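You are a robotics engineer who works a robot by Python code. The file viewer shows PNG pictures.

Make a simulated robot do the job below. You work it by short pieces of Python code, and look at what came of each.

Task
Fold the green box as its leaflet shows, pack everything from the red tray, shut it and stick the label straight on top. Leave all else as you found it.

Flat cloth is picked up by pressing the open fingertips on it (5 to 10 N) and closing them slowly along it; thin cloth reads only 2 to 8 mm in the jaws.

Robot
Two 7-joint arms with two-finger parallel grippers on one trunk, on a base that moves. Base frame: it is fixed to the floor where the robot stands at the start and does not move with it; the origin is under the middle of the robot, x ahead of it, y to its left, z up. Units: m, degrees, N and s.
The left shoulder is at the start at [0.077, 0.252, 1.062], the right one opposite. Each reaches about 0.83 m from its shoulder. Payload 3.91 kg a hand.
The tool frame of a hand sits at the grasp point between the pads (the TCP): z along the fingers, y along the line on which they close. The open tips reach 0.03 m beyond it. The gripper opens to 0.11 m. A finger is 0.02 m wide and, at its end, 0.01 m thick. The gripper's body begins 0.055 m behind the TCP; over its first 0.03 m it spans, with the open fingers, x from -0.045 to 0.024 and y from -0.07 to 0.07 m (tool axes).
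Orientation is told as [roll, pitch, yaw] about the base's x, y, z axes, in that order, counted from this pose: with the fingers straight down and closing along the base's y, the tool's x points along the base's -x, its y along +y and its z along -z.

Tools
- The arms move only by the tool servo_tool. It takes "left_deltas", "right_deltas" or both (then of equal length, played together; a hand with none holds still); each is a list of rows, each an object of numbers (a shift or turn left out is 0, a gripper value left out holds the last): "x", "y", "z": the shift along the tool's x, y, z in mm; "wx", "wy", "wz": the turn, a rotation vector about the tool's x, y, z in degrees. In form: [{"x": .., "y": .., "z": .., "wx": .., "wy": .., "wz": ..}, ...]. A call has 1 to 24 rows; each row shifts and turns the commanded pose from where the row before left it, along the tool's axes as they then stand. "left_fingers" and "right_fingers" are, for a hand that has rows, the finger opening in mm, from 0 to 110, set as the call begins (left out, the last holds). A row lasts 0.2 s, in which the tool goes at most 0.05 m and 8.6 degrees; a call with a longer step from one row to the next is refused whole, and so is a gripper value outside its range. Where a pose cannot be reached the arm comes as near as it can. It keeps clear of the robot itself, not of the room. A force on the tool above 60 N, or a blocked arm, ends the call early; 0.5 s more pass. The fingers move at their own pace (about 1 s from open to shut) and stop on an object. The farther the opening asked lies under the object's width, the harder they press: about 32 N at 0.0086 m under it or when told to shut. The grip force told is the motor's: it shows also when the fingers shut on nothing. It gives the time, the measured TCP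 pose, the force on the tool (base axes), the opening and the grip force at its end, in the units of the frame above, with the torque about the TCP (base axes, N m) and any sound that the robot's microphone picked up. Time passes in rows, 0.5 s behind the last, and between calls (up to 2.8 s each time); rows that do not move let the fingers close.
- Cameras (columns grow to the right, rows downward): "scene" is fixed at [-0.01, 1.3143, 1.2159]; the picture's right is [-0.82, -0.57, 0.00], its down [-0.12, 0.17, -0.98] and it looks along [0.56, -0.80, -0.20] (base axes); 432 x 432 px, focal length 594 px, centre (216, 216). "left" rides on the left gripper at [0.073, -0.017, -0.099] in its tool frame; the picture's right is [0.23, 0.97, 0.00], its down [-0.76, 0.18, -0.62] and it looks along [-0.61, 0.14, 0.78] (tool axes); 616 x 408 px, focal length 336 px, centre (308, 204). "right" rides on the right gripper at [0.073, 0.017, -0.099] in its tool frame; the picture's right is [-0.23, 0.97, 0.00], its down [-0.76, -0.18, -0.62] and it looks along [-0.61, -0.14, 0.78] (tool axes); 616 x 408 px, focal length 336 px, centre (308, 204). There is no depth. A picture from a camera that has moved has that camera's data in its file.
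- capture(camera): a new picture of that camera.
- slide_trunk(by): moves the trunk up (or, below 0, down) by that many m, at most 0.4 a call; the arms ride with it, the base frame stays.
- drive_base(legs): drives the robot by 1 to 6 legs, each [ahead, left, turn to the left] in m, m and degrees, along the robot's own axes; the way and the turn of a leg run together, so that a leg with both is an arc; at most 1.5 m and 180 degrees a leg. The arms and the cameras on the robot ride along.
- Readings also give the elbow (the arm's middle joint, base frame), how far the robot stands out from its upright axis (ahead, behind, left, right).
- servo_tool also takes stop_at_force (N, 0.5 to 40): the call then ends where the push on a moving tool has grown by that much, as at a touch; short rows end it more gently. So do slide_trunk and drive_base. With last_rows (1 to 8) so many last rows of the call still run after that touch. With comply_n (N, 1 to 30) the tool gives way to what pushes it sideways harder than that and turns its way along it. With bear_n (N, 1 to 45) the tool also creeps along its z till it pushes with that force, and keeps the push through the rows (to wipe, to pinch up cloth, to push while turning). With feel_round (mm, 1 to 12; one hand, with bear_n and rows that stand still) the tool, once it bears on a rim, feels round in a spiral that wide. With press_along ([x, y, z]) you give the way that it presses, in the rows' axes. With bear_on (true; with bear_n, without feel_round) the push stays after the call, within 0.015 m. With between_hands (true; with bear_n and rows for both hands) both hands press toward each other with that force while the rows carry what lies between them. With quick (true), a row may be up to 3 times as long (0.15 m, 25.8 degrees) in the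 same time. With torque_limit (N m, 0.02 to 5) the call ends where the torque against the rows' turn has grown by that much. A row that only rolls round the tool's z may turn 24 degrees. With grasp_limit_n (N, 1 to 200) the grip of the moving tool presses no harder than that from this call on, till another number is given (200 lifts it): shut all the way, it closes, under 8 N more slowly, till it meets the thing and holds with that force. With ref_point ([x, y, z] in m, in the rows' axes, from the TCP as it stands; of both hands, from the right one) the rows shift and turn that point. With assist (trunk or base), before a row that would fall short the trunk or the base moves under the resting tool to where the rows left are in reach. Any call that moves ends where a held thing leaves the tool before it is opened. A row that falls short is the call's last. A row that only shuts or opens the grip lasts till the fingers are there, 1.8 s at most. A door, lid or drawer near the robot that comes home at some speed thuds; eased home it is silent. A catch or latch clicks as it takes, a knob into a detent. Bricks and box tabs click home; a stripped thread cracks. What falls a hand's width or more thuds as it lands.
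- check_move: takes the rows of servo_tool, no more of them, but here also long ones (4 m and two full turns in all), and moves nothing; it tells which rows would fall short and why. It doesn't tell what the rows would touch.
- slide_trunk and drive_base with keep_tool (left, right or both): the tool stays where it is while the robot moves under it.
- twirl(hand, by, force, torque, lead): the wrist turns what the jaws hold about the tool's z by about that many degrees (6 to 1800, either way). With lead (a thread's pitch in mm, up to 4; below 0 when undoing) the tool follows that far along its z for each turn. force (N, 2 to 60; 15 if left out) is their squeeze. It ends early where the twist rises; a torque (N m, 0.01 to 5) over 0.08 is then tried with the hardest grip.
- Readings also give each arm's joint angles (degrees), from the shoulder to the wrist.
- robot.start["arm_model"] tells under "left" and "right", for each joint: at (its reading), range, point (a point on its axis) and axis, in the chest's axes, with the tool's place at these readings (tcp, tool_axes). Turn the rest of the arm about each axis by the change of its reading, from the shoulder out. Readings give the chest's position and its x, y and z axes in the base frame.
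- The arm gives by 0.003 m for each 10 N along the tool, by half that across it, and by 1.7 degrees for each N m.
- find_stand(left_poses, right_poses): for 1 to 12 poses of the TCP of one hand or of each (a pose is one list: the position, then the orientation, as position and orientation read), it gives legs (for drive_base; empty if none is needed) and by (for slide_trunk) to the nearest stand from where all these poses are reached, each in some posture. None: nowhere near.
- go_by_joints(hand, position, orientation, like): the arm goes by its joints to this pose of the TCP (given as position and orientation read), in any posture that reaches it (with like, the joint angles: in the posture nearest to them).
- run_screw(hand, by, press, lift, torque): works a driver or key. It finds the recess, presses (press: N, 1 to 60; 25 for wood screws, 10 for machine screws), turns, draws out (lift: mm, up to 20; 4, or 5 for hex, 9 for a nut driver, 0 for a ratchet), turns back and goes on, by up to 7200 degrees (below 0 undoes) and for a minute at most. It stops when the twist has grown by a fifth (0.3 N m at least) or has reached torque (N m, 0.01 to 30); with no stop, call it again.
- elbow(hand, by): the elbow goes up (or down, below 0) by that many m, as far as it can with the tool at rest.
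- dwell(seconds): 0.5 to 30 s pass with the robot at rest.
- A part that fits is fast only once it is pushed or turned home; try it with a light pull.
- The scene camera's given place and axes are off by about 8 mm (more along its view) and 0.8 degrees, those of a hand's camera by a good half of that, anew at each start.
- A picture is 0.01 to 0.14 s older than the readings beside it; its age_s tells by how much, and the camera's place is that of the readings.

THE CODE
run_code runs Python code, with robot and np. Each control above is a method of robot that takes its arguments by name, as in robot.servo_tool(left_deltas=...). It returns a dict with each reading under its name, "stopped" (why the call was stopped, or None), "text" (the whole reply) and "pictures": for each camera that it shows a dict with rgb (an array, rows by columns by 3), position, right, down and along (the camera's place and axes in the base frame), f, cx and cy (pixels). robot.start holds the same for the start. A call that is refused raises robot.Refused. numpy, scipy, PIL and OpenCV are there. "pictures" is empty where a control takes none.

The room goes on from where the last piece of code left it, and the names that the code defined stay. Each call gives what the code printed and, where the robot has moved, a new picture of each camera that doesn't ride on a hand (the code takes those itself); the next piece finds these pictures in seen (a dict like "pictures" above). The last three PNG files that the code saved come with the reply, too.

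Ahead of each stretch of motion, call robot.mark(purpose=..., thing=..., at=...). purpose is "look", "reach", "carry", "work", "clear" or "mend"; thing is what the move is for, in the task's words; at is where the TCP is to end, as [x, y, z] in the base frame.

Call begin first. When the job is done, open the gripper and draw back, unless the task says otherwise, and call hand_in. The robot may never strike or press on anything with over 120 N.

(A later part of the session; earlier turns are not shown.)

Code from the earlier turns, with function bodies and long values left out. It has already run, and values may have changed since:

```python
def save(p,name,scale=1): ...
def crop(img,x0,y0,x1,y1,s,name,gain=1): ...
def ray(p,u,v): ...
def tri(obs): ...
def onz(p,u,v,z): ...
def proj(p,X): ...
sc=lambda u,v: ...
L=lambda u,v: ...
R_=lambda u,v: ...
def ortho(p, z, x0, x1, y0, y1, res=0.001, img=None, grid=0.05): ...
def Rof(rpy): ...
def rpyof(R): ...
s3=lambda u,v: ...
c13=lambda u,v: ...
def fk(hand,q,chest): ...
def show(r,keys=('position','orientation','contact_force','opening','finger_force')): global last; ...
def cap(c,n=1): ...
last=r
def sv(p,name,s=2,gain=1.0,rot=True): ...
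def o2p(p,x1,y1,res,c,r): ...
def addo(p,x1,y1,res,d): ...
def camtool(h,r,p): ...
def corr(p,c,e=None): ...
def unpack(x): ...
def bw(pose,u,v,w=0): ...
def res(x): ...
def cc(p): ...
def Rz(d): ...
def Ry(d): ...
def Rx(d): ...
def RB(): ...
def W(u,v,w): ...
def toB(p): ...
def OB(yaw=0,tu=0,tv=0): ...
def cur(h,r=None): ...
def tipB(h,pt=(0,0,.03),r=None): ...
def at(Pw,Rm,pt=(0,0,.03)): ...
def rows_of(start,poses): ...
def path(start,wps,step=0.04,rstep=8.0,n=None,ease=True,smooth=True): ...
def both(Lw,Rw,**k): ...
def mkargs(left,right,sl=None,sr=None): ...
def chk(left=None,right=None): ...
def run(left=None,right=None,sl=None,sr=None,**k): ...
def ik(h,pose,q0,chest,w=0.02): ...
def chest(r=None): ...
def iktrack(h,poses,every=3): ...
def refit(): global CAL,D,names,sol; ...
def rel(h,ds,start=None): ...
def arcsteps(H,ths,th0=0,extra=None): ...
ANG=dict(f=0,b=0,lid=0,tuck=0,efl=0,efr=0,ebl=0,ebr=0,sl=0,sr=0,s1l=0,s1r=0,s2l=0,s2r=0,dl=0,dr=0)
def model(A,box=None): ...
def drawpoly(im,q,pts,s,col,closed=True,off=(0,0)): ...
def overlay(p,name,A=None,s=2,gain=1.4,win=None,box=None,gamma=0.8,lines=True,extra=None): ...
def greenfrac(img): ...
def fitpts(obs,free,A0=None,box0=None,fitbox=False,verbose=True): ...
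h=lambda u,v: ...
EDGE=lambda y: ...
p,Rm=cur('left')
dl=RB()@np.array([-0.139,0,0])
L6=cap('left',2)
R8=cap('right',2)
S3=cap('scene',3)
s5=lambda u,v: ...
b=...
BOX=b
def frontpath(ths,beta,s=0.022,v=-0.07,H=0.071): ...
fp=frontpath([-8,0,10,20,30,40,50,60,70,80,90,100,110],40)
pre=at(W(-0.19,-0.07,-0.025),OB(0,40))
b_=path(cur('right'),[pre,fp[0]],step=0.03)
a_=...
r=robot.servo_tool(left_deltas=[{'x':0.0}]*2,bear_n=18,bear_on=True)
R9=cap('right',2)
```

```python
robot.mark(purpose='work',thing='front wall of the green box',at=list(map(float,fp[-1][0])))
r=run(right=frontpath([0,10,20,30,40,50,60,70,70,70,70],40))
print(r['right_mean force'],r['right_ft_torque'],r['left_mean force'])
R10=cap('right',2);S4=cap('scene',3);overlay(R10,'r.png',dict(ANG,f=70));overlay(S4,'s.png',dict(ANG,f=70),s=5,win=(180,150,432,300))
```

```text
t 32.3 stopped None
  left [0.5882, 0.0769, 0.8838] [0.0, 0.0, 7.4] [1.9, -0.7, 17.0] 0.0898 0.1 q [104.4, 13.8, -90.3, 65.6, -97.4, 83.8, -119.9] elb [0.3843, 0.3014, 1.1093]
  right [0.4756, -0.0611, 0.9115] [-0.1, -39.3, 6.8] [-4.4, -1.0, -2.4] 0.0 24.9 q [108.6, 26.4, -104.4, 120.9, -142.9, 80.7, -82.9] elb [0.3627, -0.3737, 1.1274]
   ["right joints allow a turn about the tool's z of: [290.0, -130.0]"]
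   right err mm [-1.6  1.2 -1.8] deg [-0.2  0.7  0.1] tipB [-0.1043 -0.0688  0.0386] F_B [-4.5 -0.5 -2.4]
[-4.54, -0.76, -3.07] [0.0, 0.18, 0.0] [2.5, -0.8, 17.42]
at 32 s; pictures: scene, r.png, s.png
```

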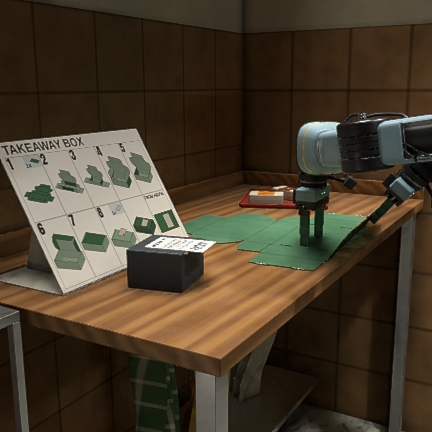

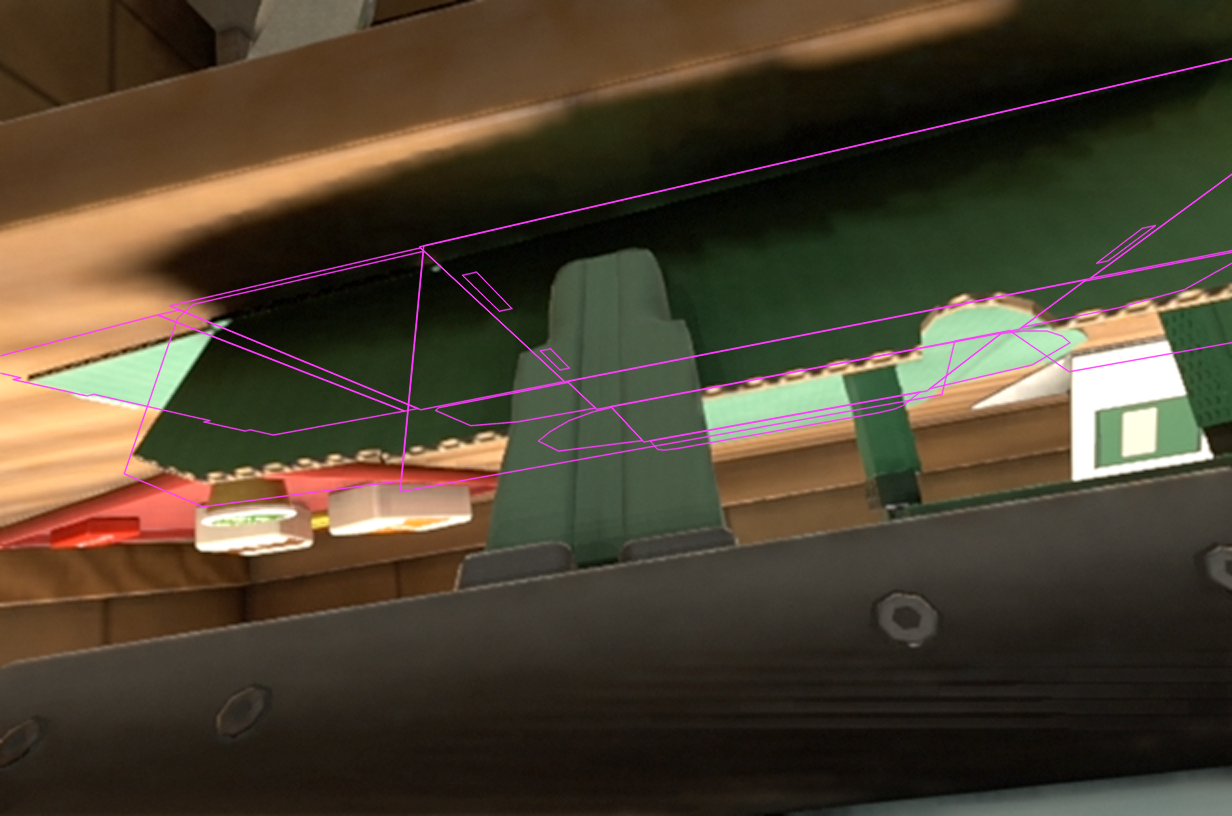

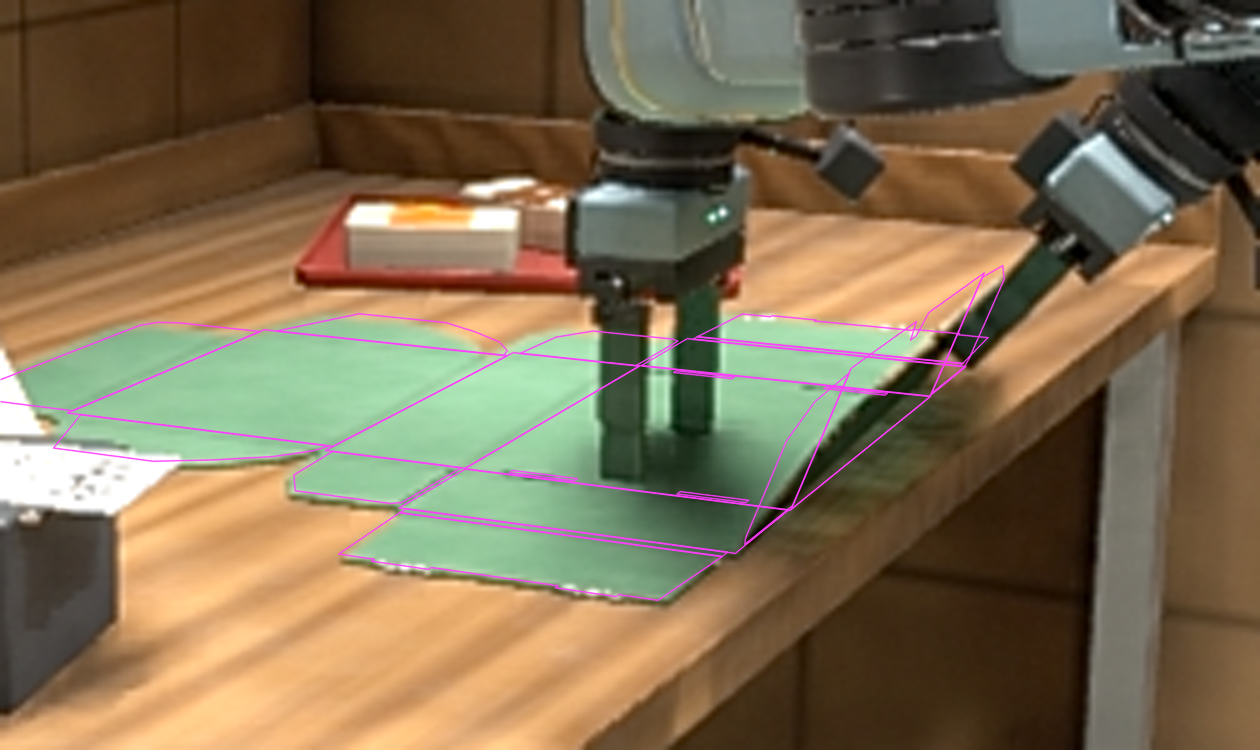

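```python
L7=cap('left',2)
overlay(L7,'l.png',dict(ANG,f=58),gain=1.8)
A,b=fitpts([(S4,'s2l',1,s5(339,560)),(S4,'s2l',10,s5(667,604)),(S4,'ebl',3,s5(287,481)),(R10,'s2r',10,h(28,376)),(R10,'efr',3,h(137,458)),(R10,'efr',4,h(196,478)),(R10,'f',5,h(921,352)),(R10,'f',2,h(1056,322))],['f'],dict(ANG,f=58),fitbox=True)
overlay(L7,'l2.png',A,gain=1.8,box=b);overlay(R10,'r.png',A,box=b)
```

```text
{'f': np.float64(56.6)} box [0.5983 0.0243 0.1587 0.8497] 9.094274878561604 res [ 0.3 -0.4 -0.1 -0.7  0.1  2.7  0.3  2.4 -1.3 -1.4  0.3  0.3  0.7 -0.5 -0.3  1.4]
at 32 s; pictures: l.png, l2.png, r.png
```

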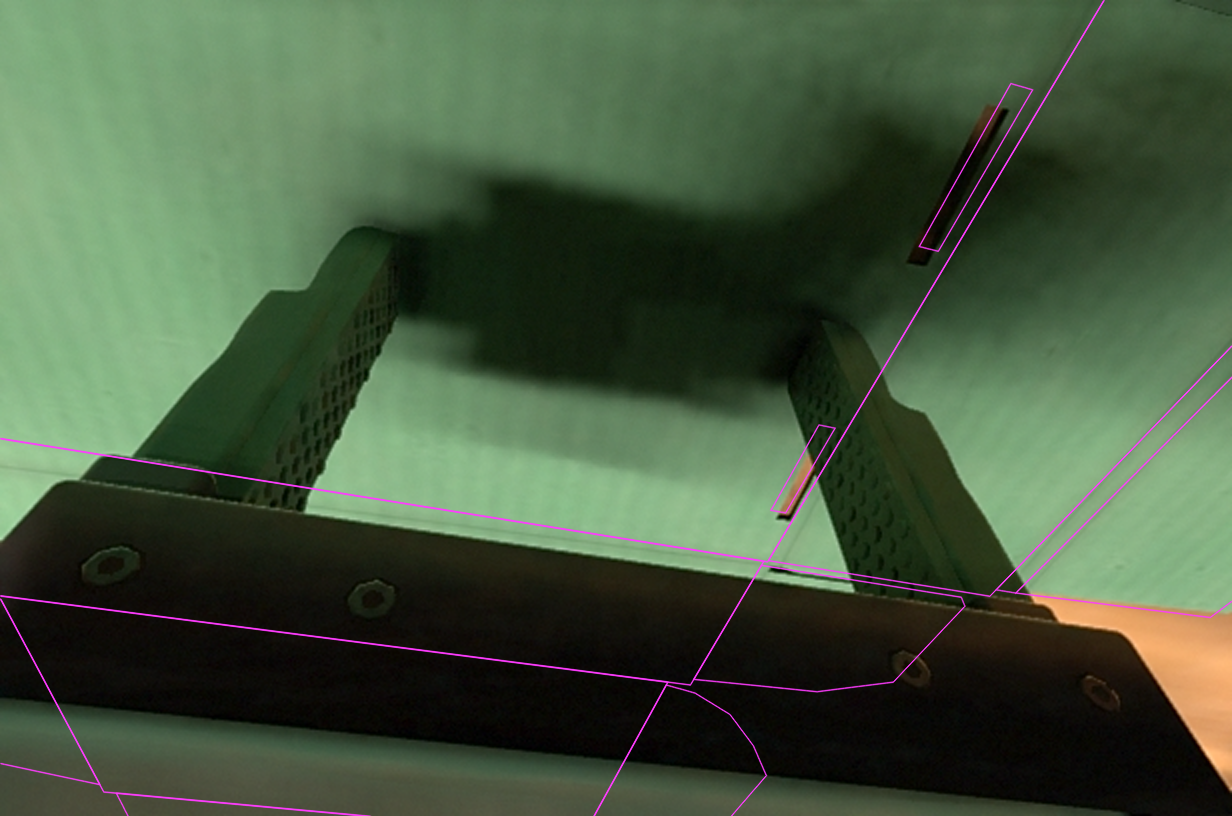

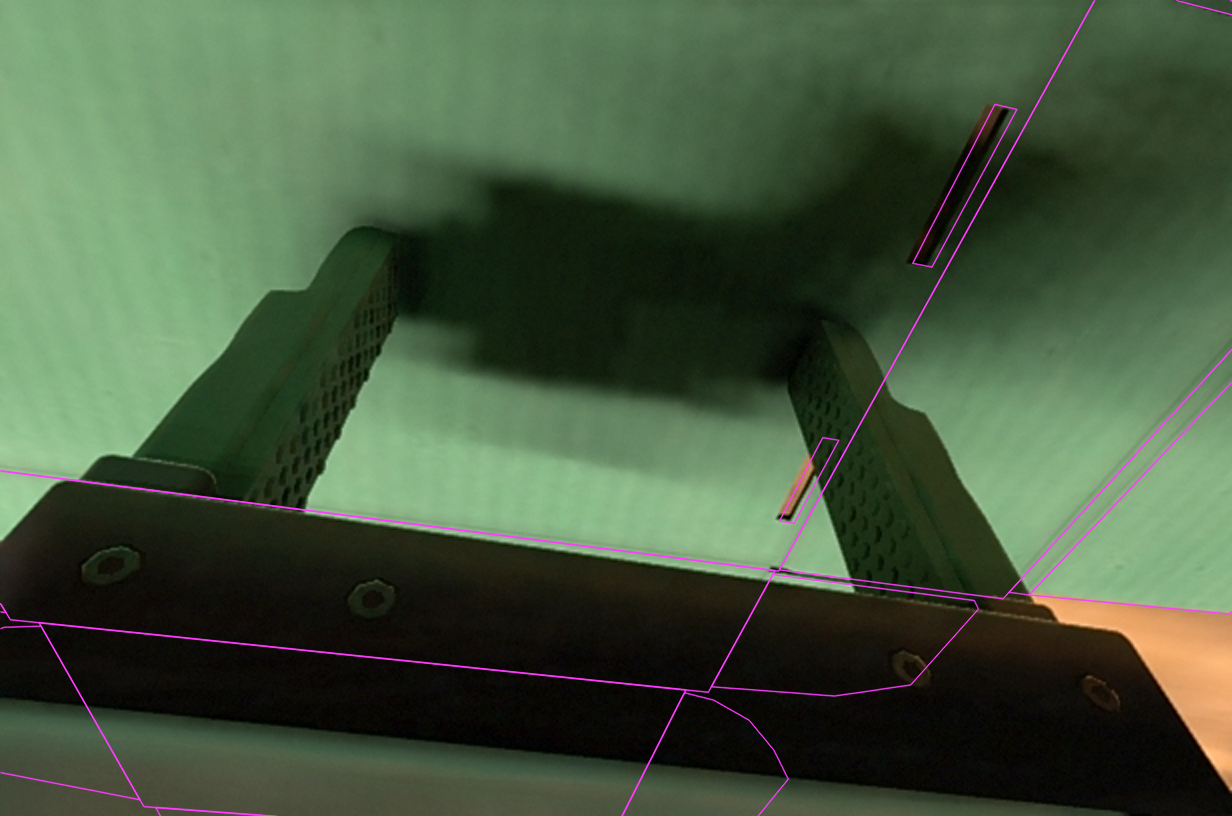

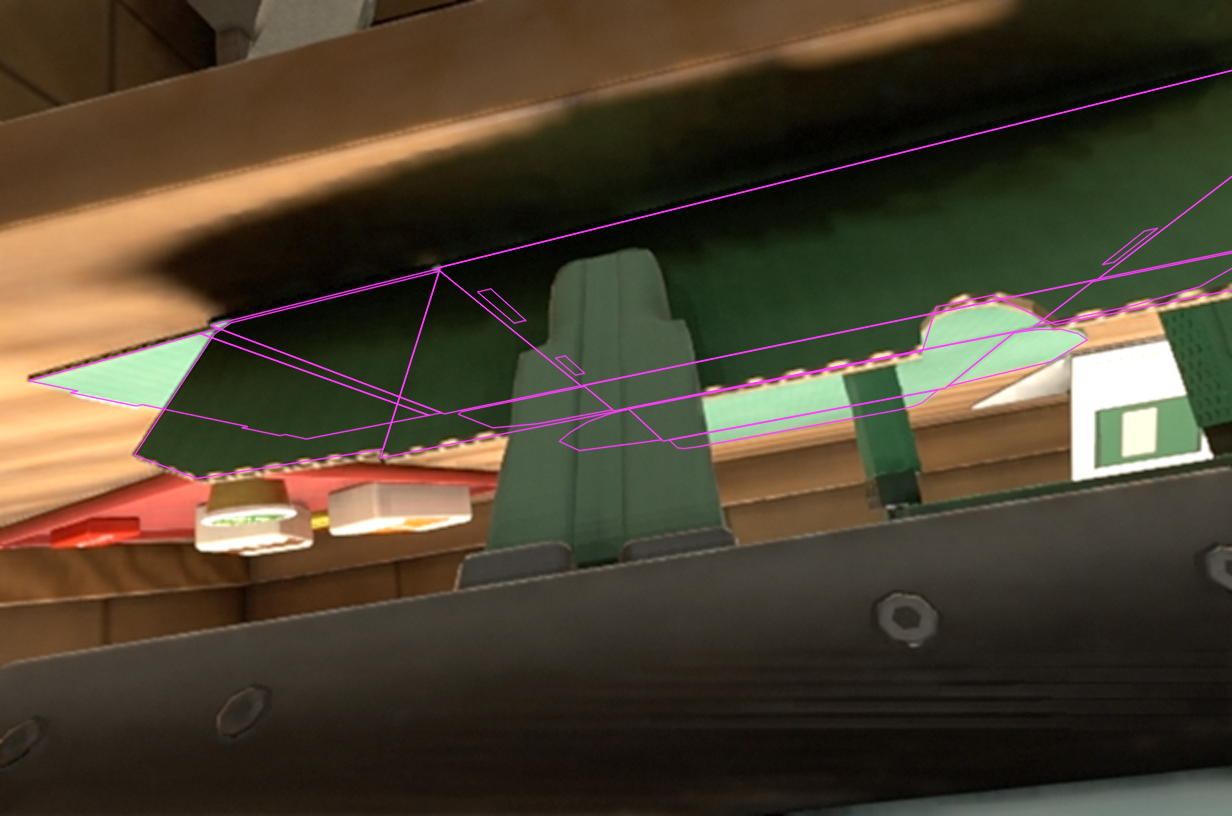

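```python
BOX=b.copy();ANG['f']=57
r=robot.servo_tool(left_deltas=[{'x':0.0}]*2,bear_n=32,bear_on=True);show(r)
print(tipB('right',(-.01,0,.03)))
fp=frontpath([62],40,s=0.019,v=-0.063)+frontpath([70],40,s=0.016,v=-0.061)+frontpath([80,90,100,108,115,115,115],40,s=0.013,v=-0.06)
r=chk(None,fp)
robot.mark(purpose='work',thing='front wall of the green box',at=list(map(float,fp[-1][0])))
r=run(right=fp)
print(r['right_mean force'],r['right_ft_torque'],r['left_mean force'])
R11=cap('right',2);L8=cap('left',2);overlay(R11,'r.png',dict(ANG,f=115));overlay(L8,'l.png',dict(ANG,f=115),gain=1.8)
```

```text
t 32.9 stopped None
  left [0.5882, 0.0769, 0.8837] [0.0, -0.1, 7.4] [-1.3, 1.7, 30.5] 0.0898 0.0 q [104.3, 13.6, -90.3, 65.2, -97.5, 83.7, -120.1] elb [0.3805, 0.2978, 1.1101]
  right [0.4748, -0.0614, 0.9122] [-0.1, -39.3, 6.8] [-3.2, -1.3, -1.7] 0.0 25.4 q [108.5, 26.4, -104.4, 120.9, -143.0, 80.7, -82.9] elb [0.3586, -0.375, 1.1286]
   ["left joints allow a turn about the tool's z of: [50.0, -300.0]"]
[-0.1087 -0.0662  0.0456]
every row is in reach
t 34.9 stopped None
  left [0.5882, 0.0769, 0.8836] [0.0, -0.1, 7.4] [0.3, 1.1, 32.5] 0.0898 0.0 q [104.2, 13.5, -90.3, 65.1, -97.5, 83.6, -120.2] elb [0.3829, 0.2991, 1.1084]
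  right [0.5299, -0.0472, 0.9222] [-0.2, -40.4, 9.3] [-4.8, -0.8, -0.2] 0.0 25.0 q [110.6, 24.2, -103.8, 110.5, -139.9, 72.5, -90.4] elb [0.3692, -0.3618, 1.1416]
   ["right joints allow a turn about the tool's z of: [300.0, -120.0]"]
   right err mm [1.6 0.2 2.4] deg [-0.1 -0.4  0.1] tipB [-0.0593 -0.0598  0.0497] F_B [-4.9 -0.  -0.2]
[-3.93, -0.99, -0.04] [-0.02, 0.06, 0.01] [0.12, 1.91, 32.26]
at 35 s; pictures: scene, r.png, l.png
```

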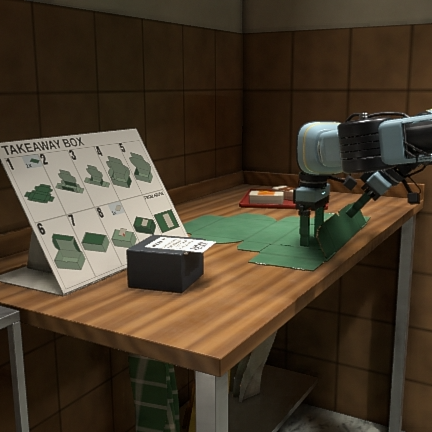

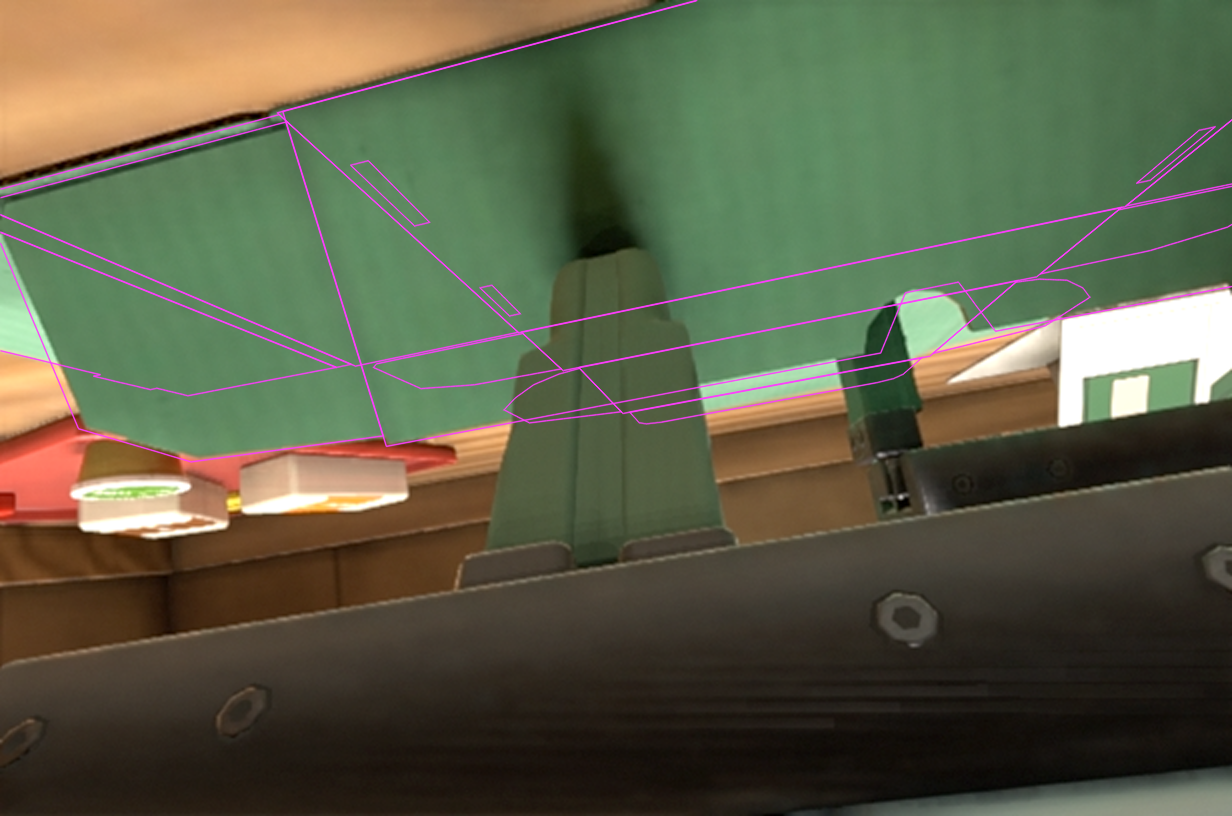

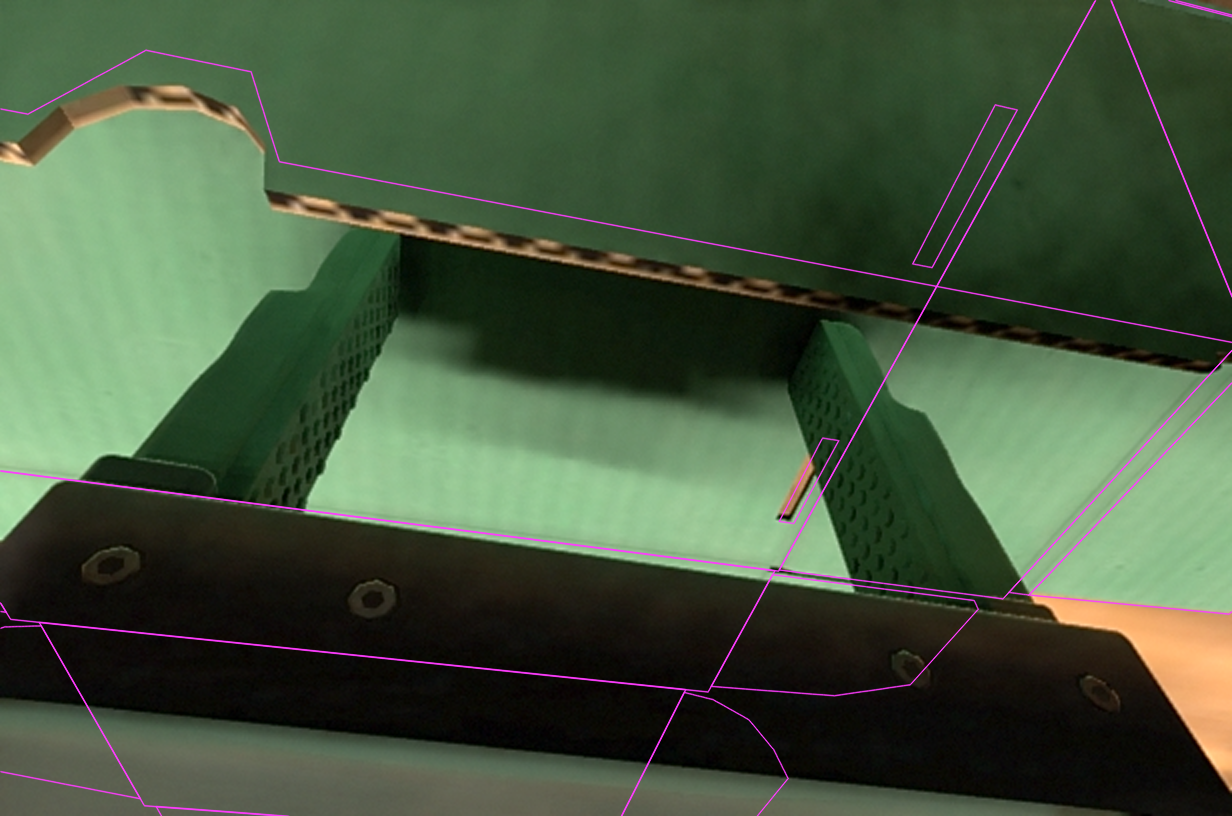

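```python
A,_=fitpts([(L8,'f',2,h(270,207))],['f'],dict(ANG,f=118))
fp=frontpath([105,92,80,70],40,s=0.013,v=-0.06)
robot.mark(purpose='clear',thing='front wall of the green box',at=list(map(float,fp[-1][0])))
r=run(right=fp+[fp[-1]]*2)
print(r['right_mean force'])
R12=cap('right',2);L9=cap('left',2);S5=cap('scene',3);overlay(R12,'r.png',dict(ANG,f=90));overlay(L9,'l.png',dict(ANG,f=90),gain=1.8);overlay(S5,'s.png',dict(ANG,f=90),s=5,win=(180,150,432,300))
```

```text
{'f': np.float64(120.1)} box [0.5983 0.0243 0.1587 0.8497] 9.094274878561604 res [13.2 -0.5]
t 36.8 stopped None
  left [0.5882, 0.0769, 0.8837] [0.0, -0.1, 7.4] [-0.4, 2.1, 31.8] 0.0898 0.1 q [104.2, 13.6, -90.3, 65.1, -97.5, 83.7, -120.2] elb [0.3829, 0.2991, 1.1084]
  right [0.4861, -0.0541, 0.921] [0.1, -39.9, 9.0] [-2.1, -0.3, -0.2] 0.0 25.2 q [110.0, 26.2, -104.4, 119.2, -142.1, 77.5, -85.6] elb [0.3642, -0.3744, 1.1369]
   ["right joints allow a turn about the tool's z of: [290.0, -130.0]"]
   right err mm [ 1.7  0.3 -0.8] deg [ 0.1  0.1 -0. ] tipB [-0.1039 -0.0596  0.0483] F_B [-2.1  0.  -0.2]
[-1.15, -0.08, 0.01]
at 37 s; pictures: scene, r.png, l.png, s.png
```

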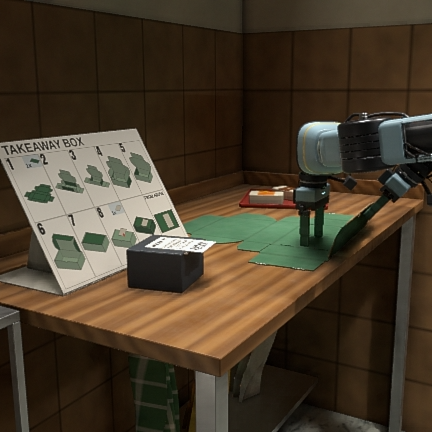

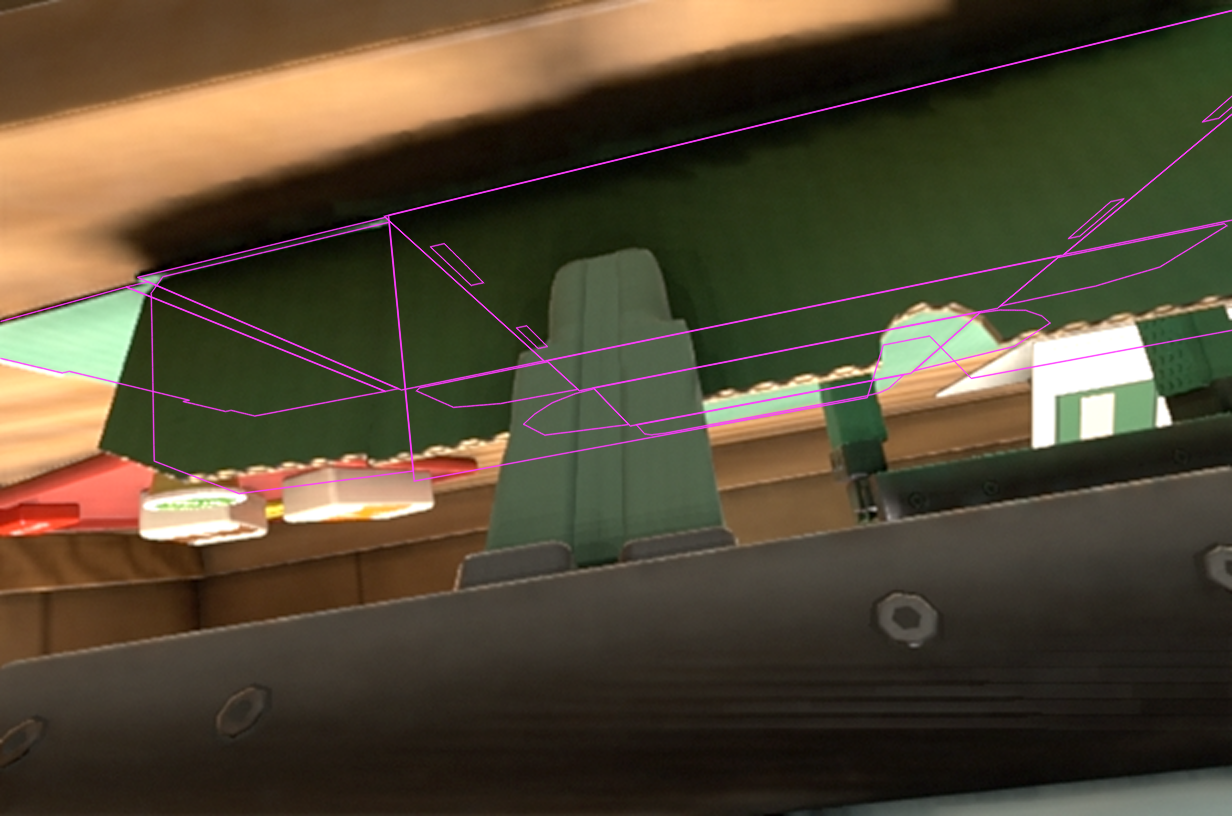

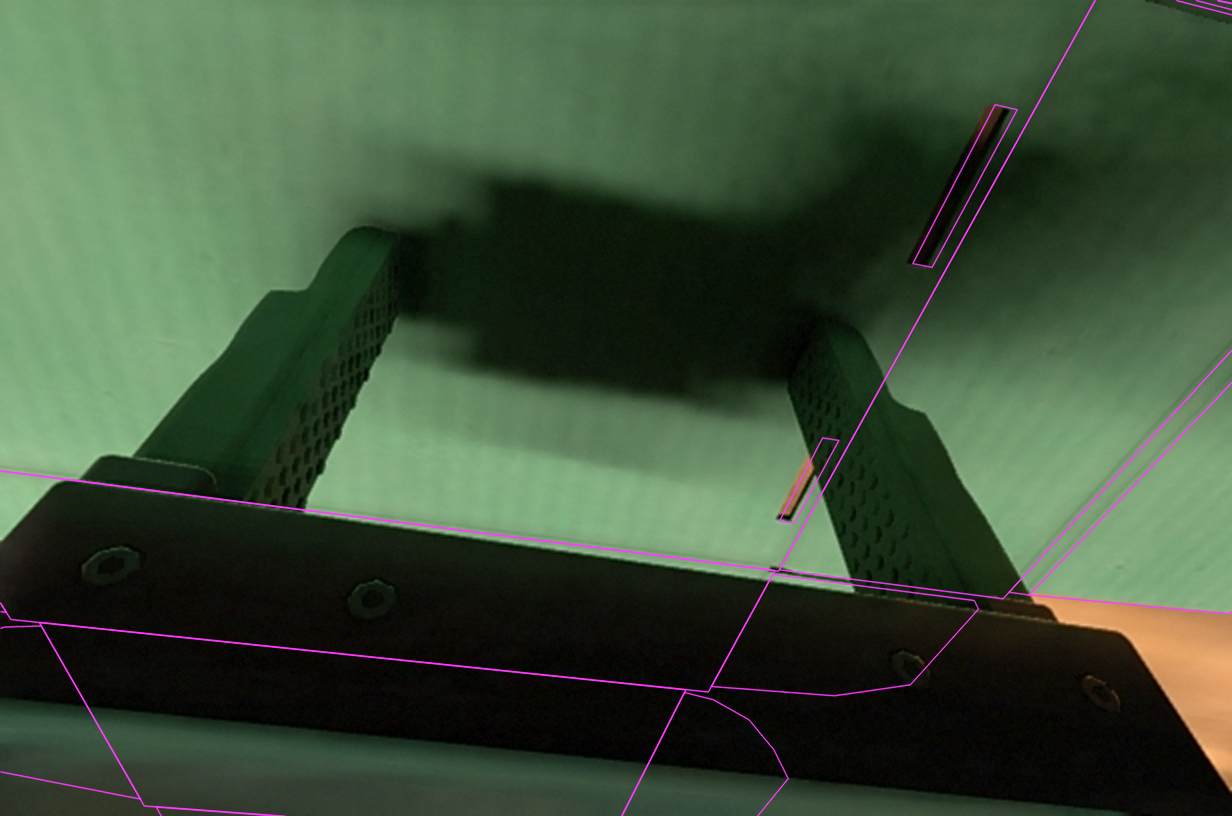

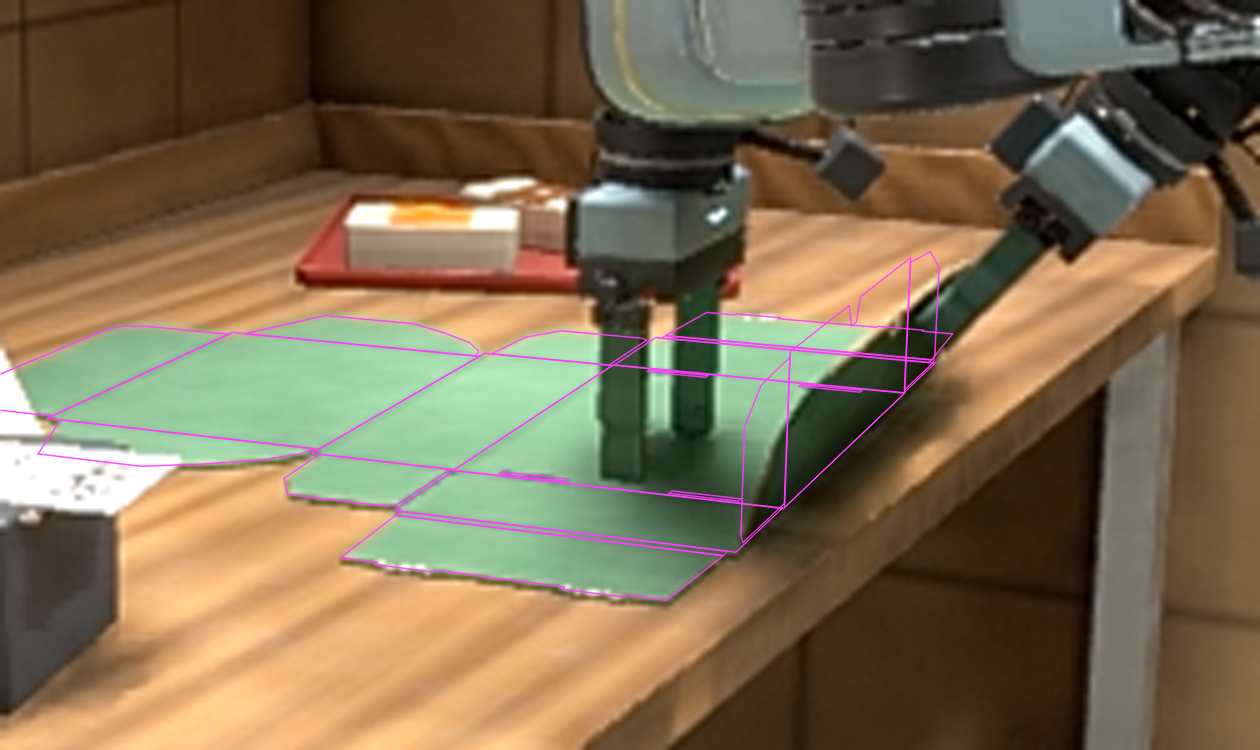

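```python
A,_=fitpts([(R12,'efr',3,h(100,449)),(R12,'efr',4,h(175,480)),(R12,'f',5,h(874,370)),(R12,'f',2,h(1005,342))],['f'],dict(ANG,f=75))
r=robot.dwell(seconds=1.0);print(r['right_mean force'] if 'right_mean force' in r else r['text'])
fp=frontpath([58,48],40,s=0.013,v=-0.06)
r=run(right=fp+[fp[-1]]*3)
print(r['right_mean force'])
R13=cap('right',2);S6=cap('scene',3);overlay(R13,'r.png',dict(ANG,f=60));overlay(S6,'s.png',dict(ANG,f=60),s=5,win=(180,150,432,300))
```

```text
{'f': np.float64(73.9)} box [0.5983 0.0243 0.1587 0.8497] 9.094274878561604 res [ 1.4 -1.3  3.2 -1.   4.9 -3.  -0.8 -0.4]
[-1.23, -0.28, -0.17]
t 38.9 stopped None
  left [0.5882, 0.0769, 0.8836] [0.0, -0.1, 7.4] [-1.0, 2.6, 31.9] 0.0898 0.0 q [104.2, 13.6, -90.3, 65.1, -97.5, 83.7, -120.2] elb [0.3829, 0.2991, 1.1084]
  right [0.468, -0.0575, 0.9086] [0.1, -40.3, 9.0] [0.2, 0.2, 0.1] 0.0 24.8 q [108.3, 26.6, -105.8, 122.6, -145.3, 79.7, -82.6] elb [0.3608, -0.3782, 1.1246]
   ["right joints allow a turn about the tool's z of: [290.0, -130.0]"]
   right err mm [ 2.6 -0.2 -1.5] deg [ 0.1 -0.3 -0. ] tipB [-0.1221 -0.0601  0.036 ] F_B [0.2 0.2 0.1]
[0.0, -0.3, -0.12]
at 39 s; pictures: scene, r.png, s.png
```

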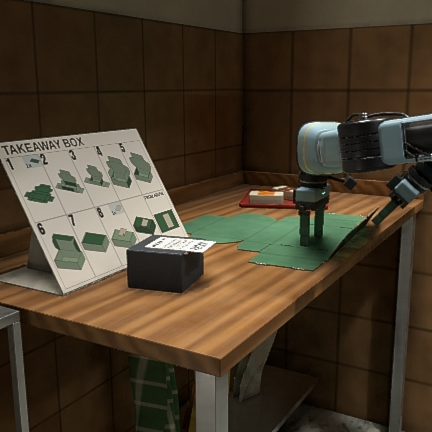

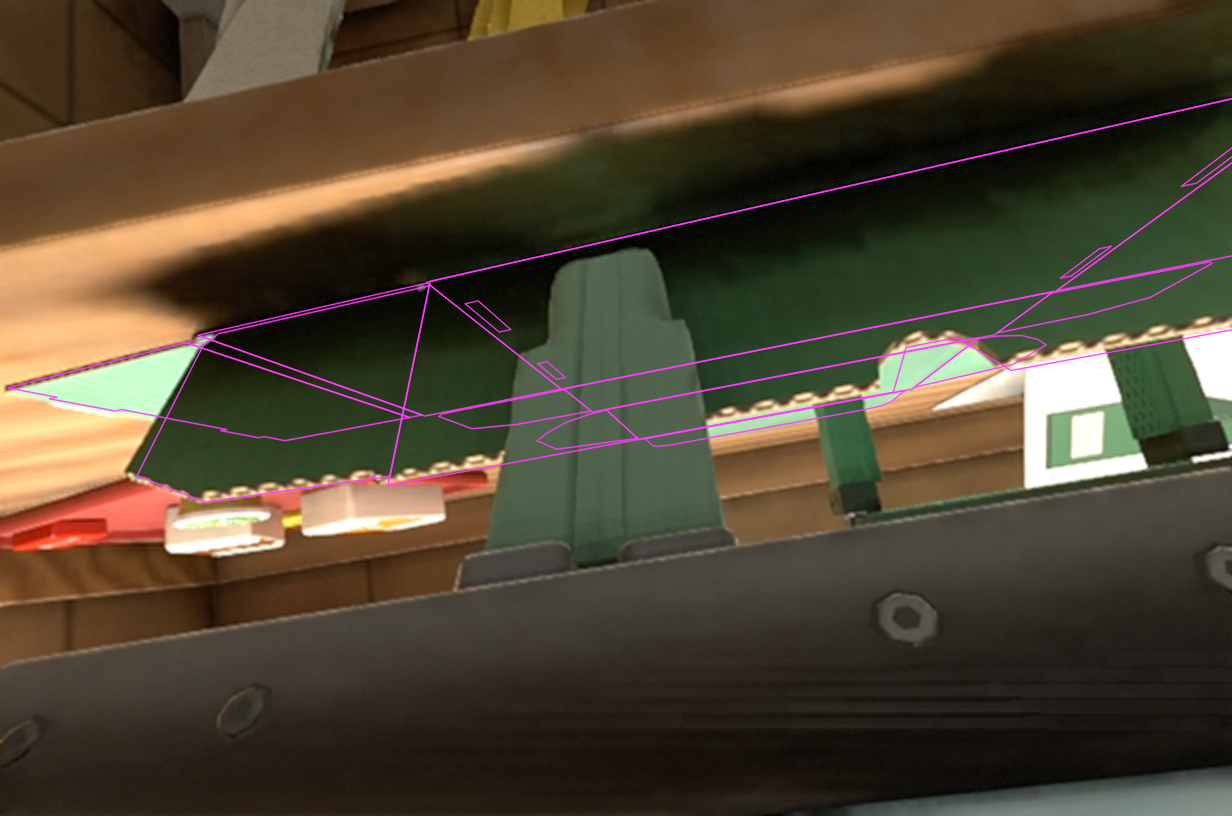

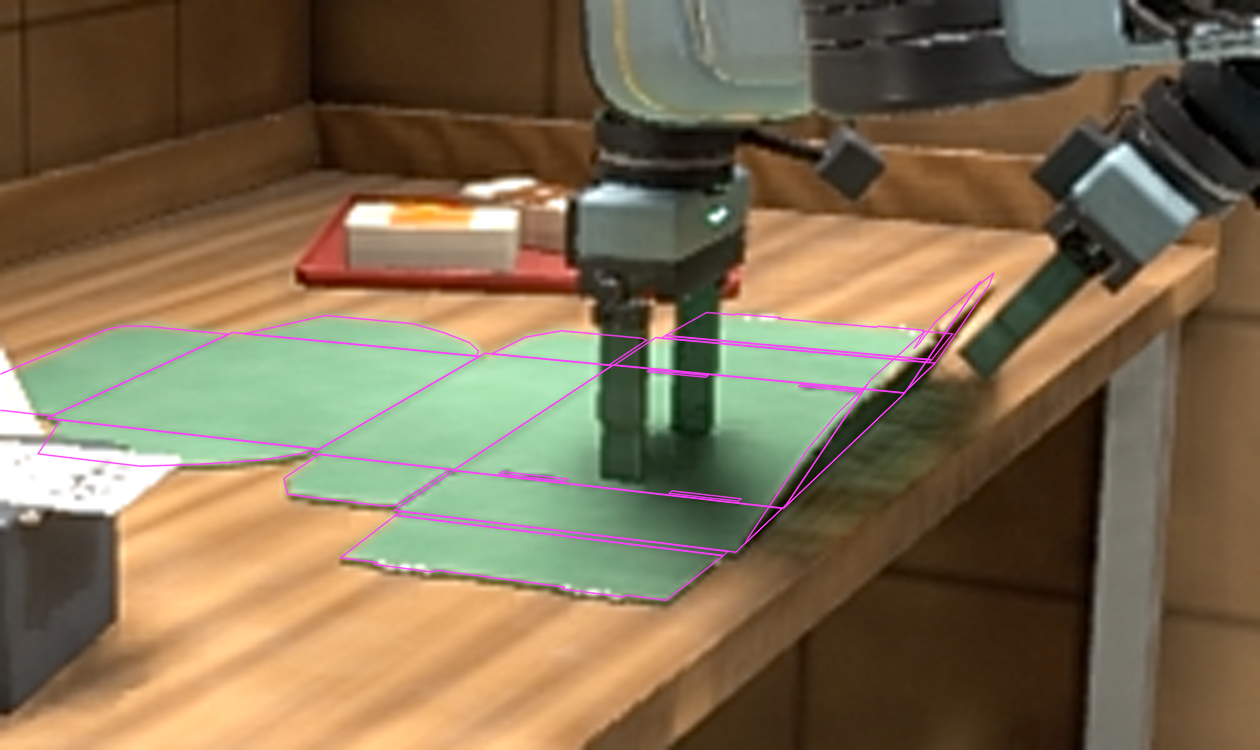

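```python
A,_=fitpts([(R13,'efr',3,h(126,474)),(R13,'efr',4,h(197,501)),(R13,'f',5,h(880,393)),(R13,'f',2,h(1008,364))],['f'],dict(ANG,f=60))
def cmdest(hd):
    "commanded pose estimate: measured plus the give under load"
    p,Rm=cur(hd);F=np.array(last.get(hd+'_mean force',last[hd+'_contact_force']));Ft=Rm.T@F
    return (p-Rm@(Ft*[.00015,.00015,.0003]),Rm)
def frontpath2(ths,beta,r=0.058,v=-0.06,off=0.0025):
    out=[];Rm=OB(0,beta);b_=np.radians(beta)
    for th in ths:
        t=np.radians(th);e=np.array([-np.cos(t),np.sin(t)]);n=np.array([-np.sin(t),-np.cos(t)])
        d2=0.02*np.array([-np.cos(b_),-np.sin(b_)]);low=min(0,n@d2)
        rr=r+(0.008*min(1,-low/0.004))
        C=rr*e+n*(off-low)
        out.append(at(W(-0.078+C[0],v,C[1]+0.0015),Rm,(-0.01,0,0.03)))
    return out
sl=cmdest('left');print(toB(sl[0]))
a_=path(sl,[at(W(-0.003,0.054,0.012),OB(0)),at(W(0.042,0.056,0.012),OB(0)),at(W(0.045,0.056,0.005),OB(0))],step=0.02)
robot.mark(purpose='reach',thing='base of the green box',at=list(map(float,a_[-1][0])))
run(left=a_,sl=sl)
r=robot.servo_tool(left_deltas=[{'x':0.0}]*3,bear_n=30,bear_on=True);show(r);print(tipB('left'))
fp=frontpath2([62,76,90,104,118,130,141,150,157,160,160,160,160],40,v=-0.066)
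r=chk(None,fp)
```

```text
{'f': np.float64(58.8)} box [0.5983 0.0243 0.1587 0.8497] 9.094274878561604 res [ 3.8 -0.4  2.  -0.9  6.9 -2.8  2.4  0.7]
[-0.0016  0.0533  0.0242]
t 40.3 stopped None
  left [0.6309, 0.0856, 0.8834] [-0.1, 0.5, 8.7] [-4.8, 0.2, 14.5] 0.09 0.0 q [104.6, 7.4, -89.5, 47.5, -95.9, 83.6, -130.6] elb [0.3853, 0.263, 1.1095]
  right [0.4681, -0.0575, 0.9089] [0.1, -40.3, 9.0] [0.1, -0.8, 0.0] 0.0 25.0 q [108.3, 26.6, -105.8, 122.6, -145.3, 79.8, -82.6] elb [0.3608, -0.3782, 1.1246]
   ["left joints allow a turn about the tool's z of: [40.0, -300.0]"]
   left err mm [-3.1 -0.6 -1.3] deg [-0.2  0.5 -0.4] tipB [0.0417 0.0553 0.0037] F_B [-4.7  1.  14.5]
t 41.0 stopped None
  left [0.631, 0.0855, 0.8833] [0.0, 0.4, 8.7] [-6.9, 2.4, 29.8] 0.09 0.1 q [104.5, 7.2, -89.5, 47.1, -96.0, 83.5, -130.7] elb [0.3839, 0.2623, 1.1109]
  right [0.4655, -0.0574, 0.908] [0.1, -40.3, 9.0] [0.0, -0.2, 0.6] 0.0 24.7 q [108.2, 26.5, -105.8, 122.6, -145.4, 79.7, -82.6] elb [0.3608, -0.3782, 1.1246]
   ["left joints allow a turn about the tool's z of: [40.0, -300.0]"]
[0.0418 0.0553 0.0036]
every row is in reach
at 41 s; pictures: scene
```

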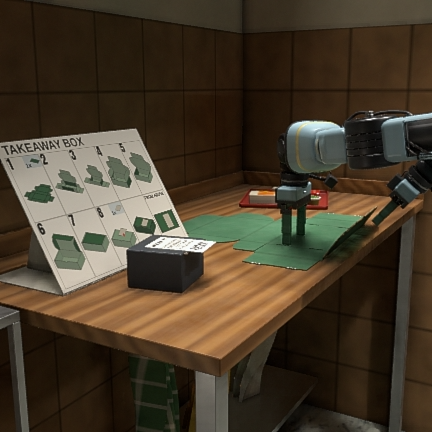

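```python
ANG['f']=59
L10=cap('left',2);R14=cap('right',2);S7=cap('scene',3);overlay(L10,'l.png',gain=1.8);overlay(R14,'r.png');overlay(S7,'s.png',s=5,win=(180,150,432,300))
```

```text
at 41 s; pictures: l.png, r.png, s.png
```

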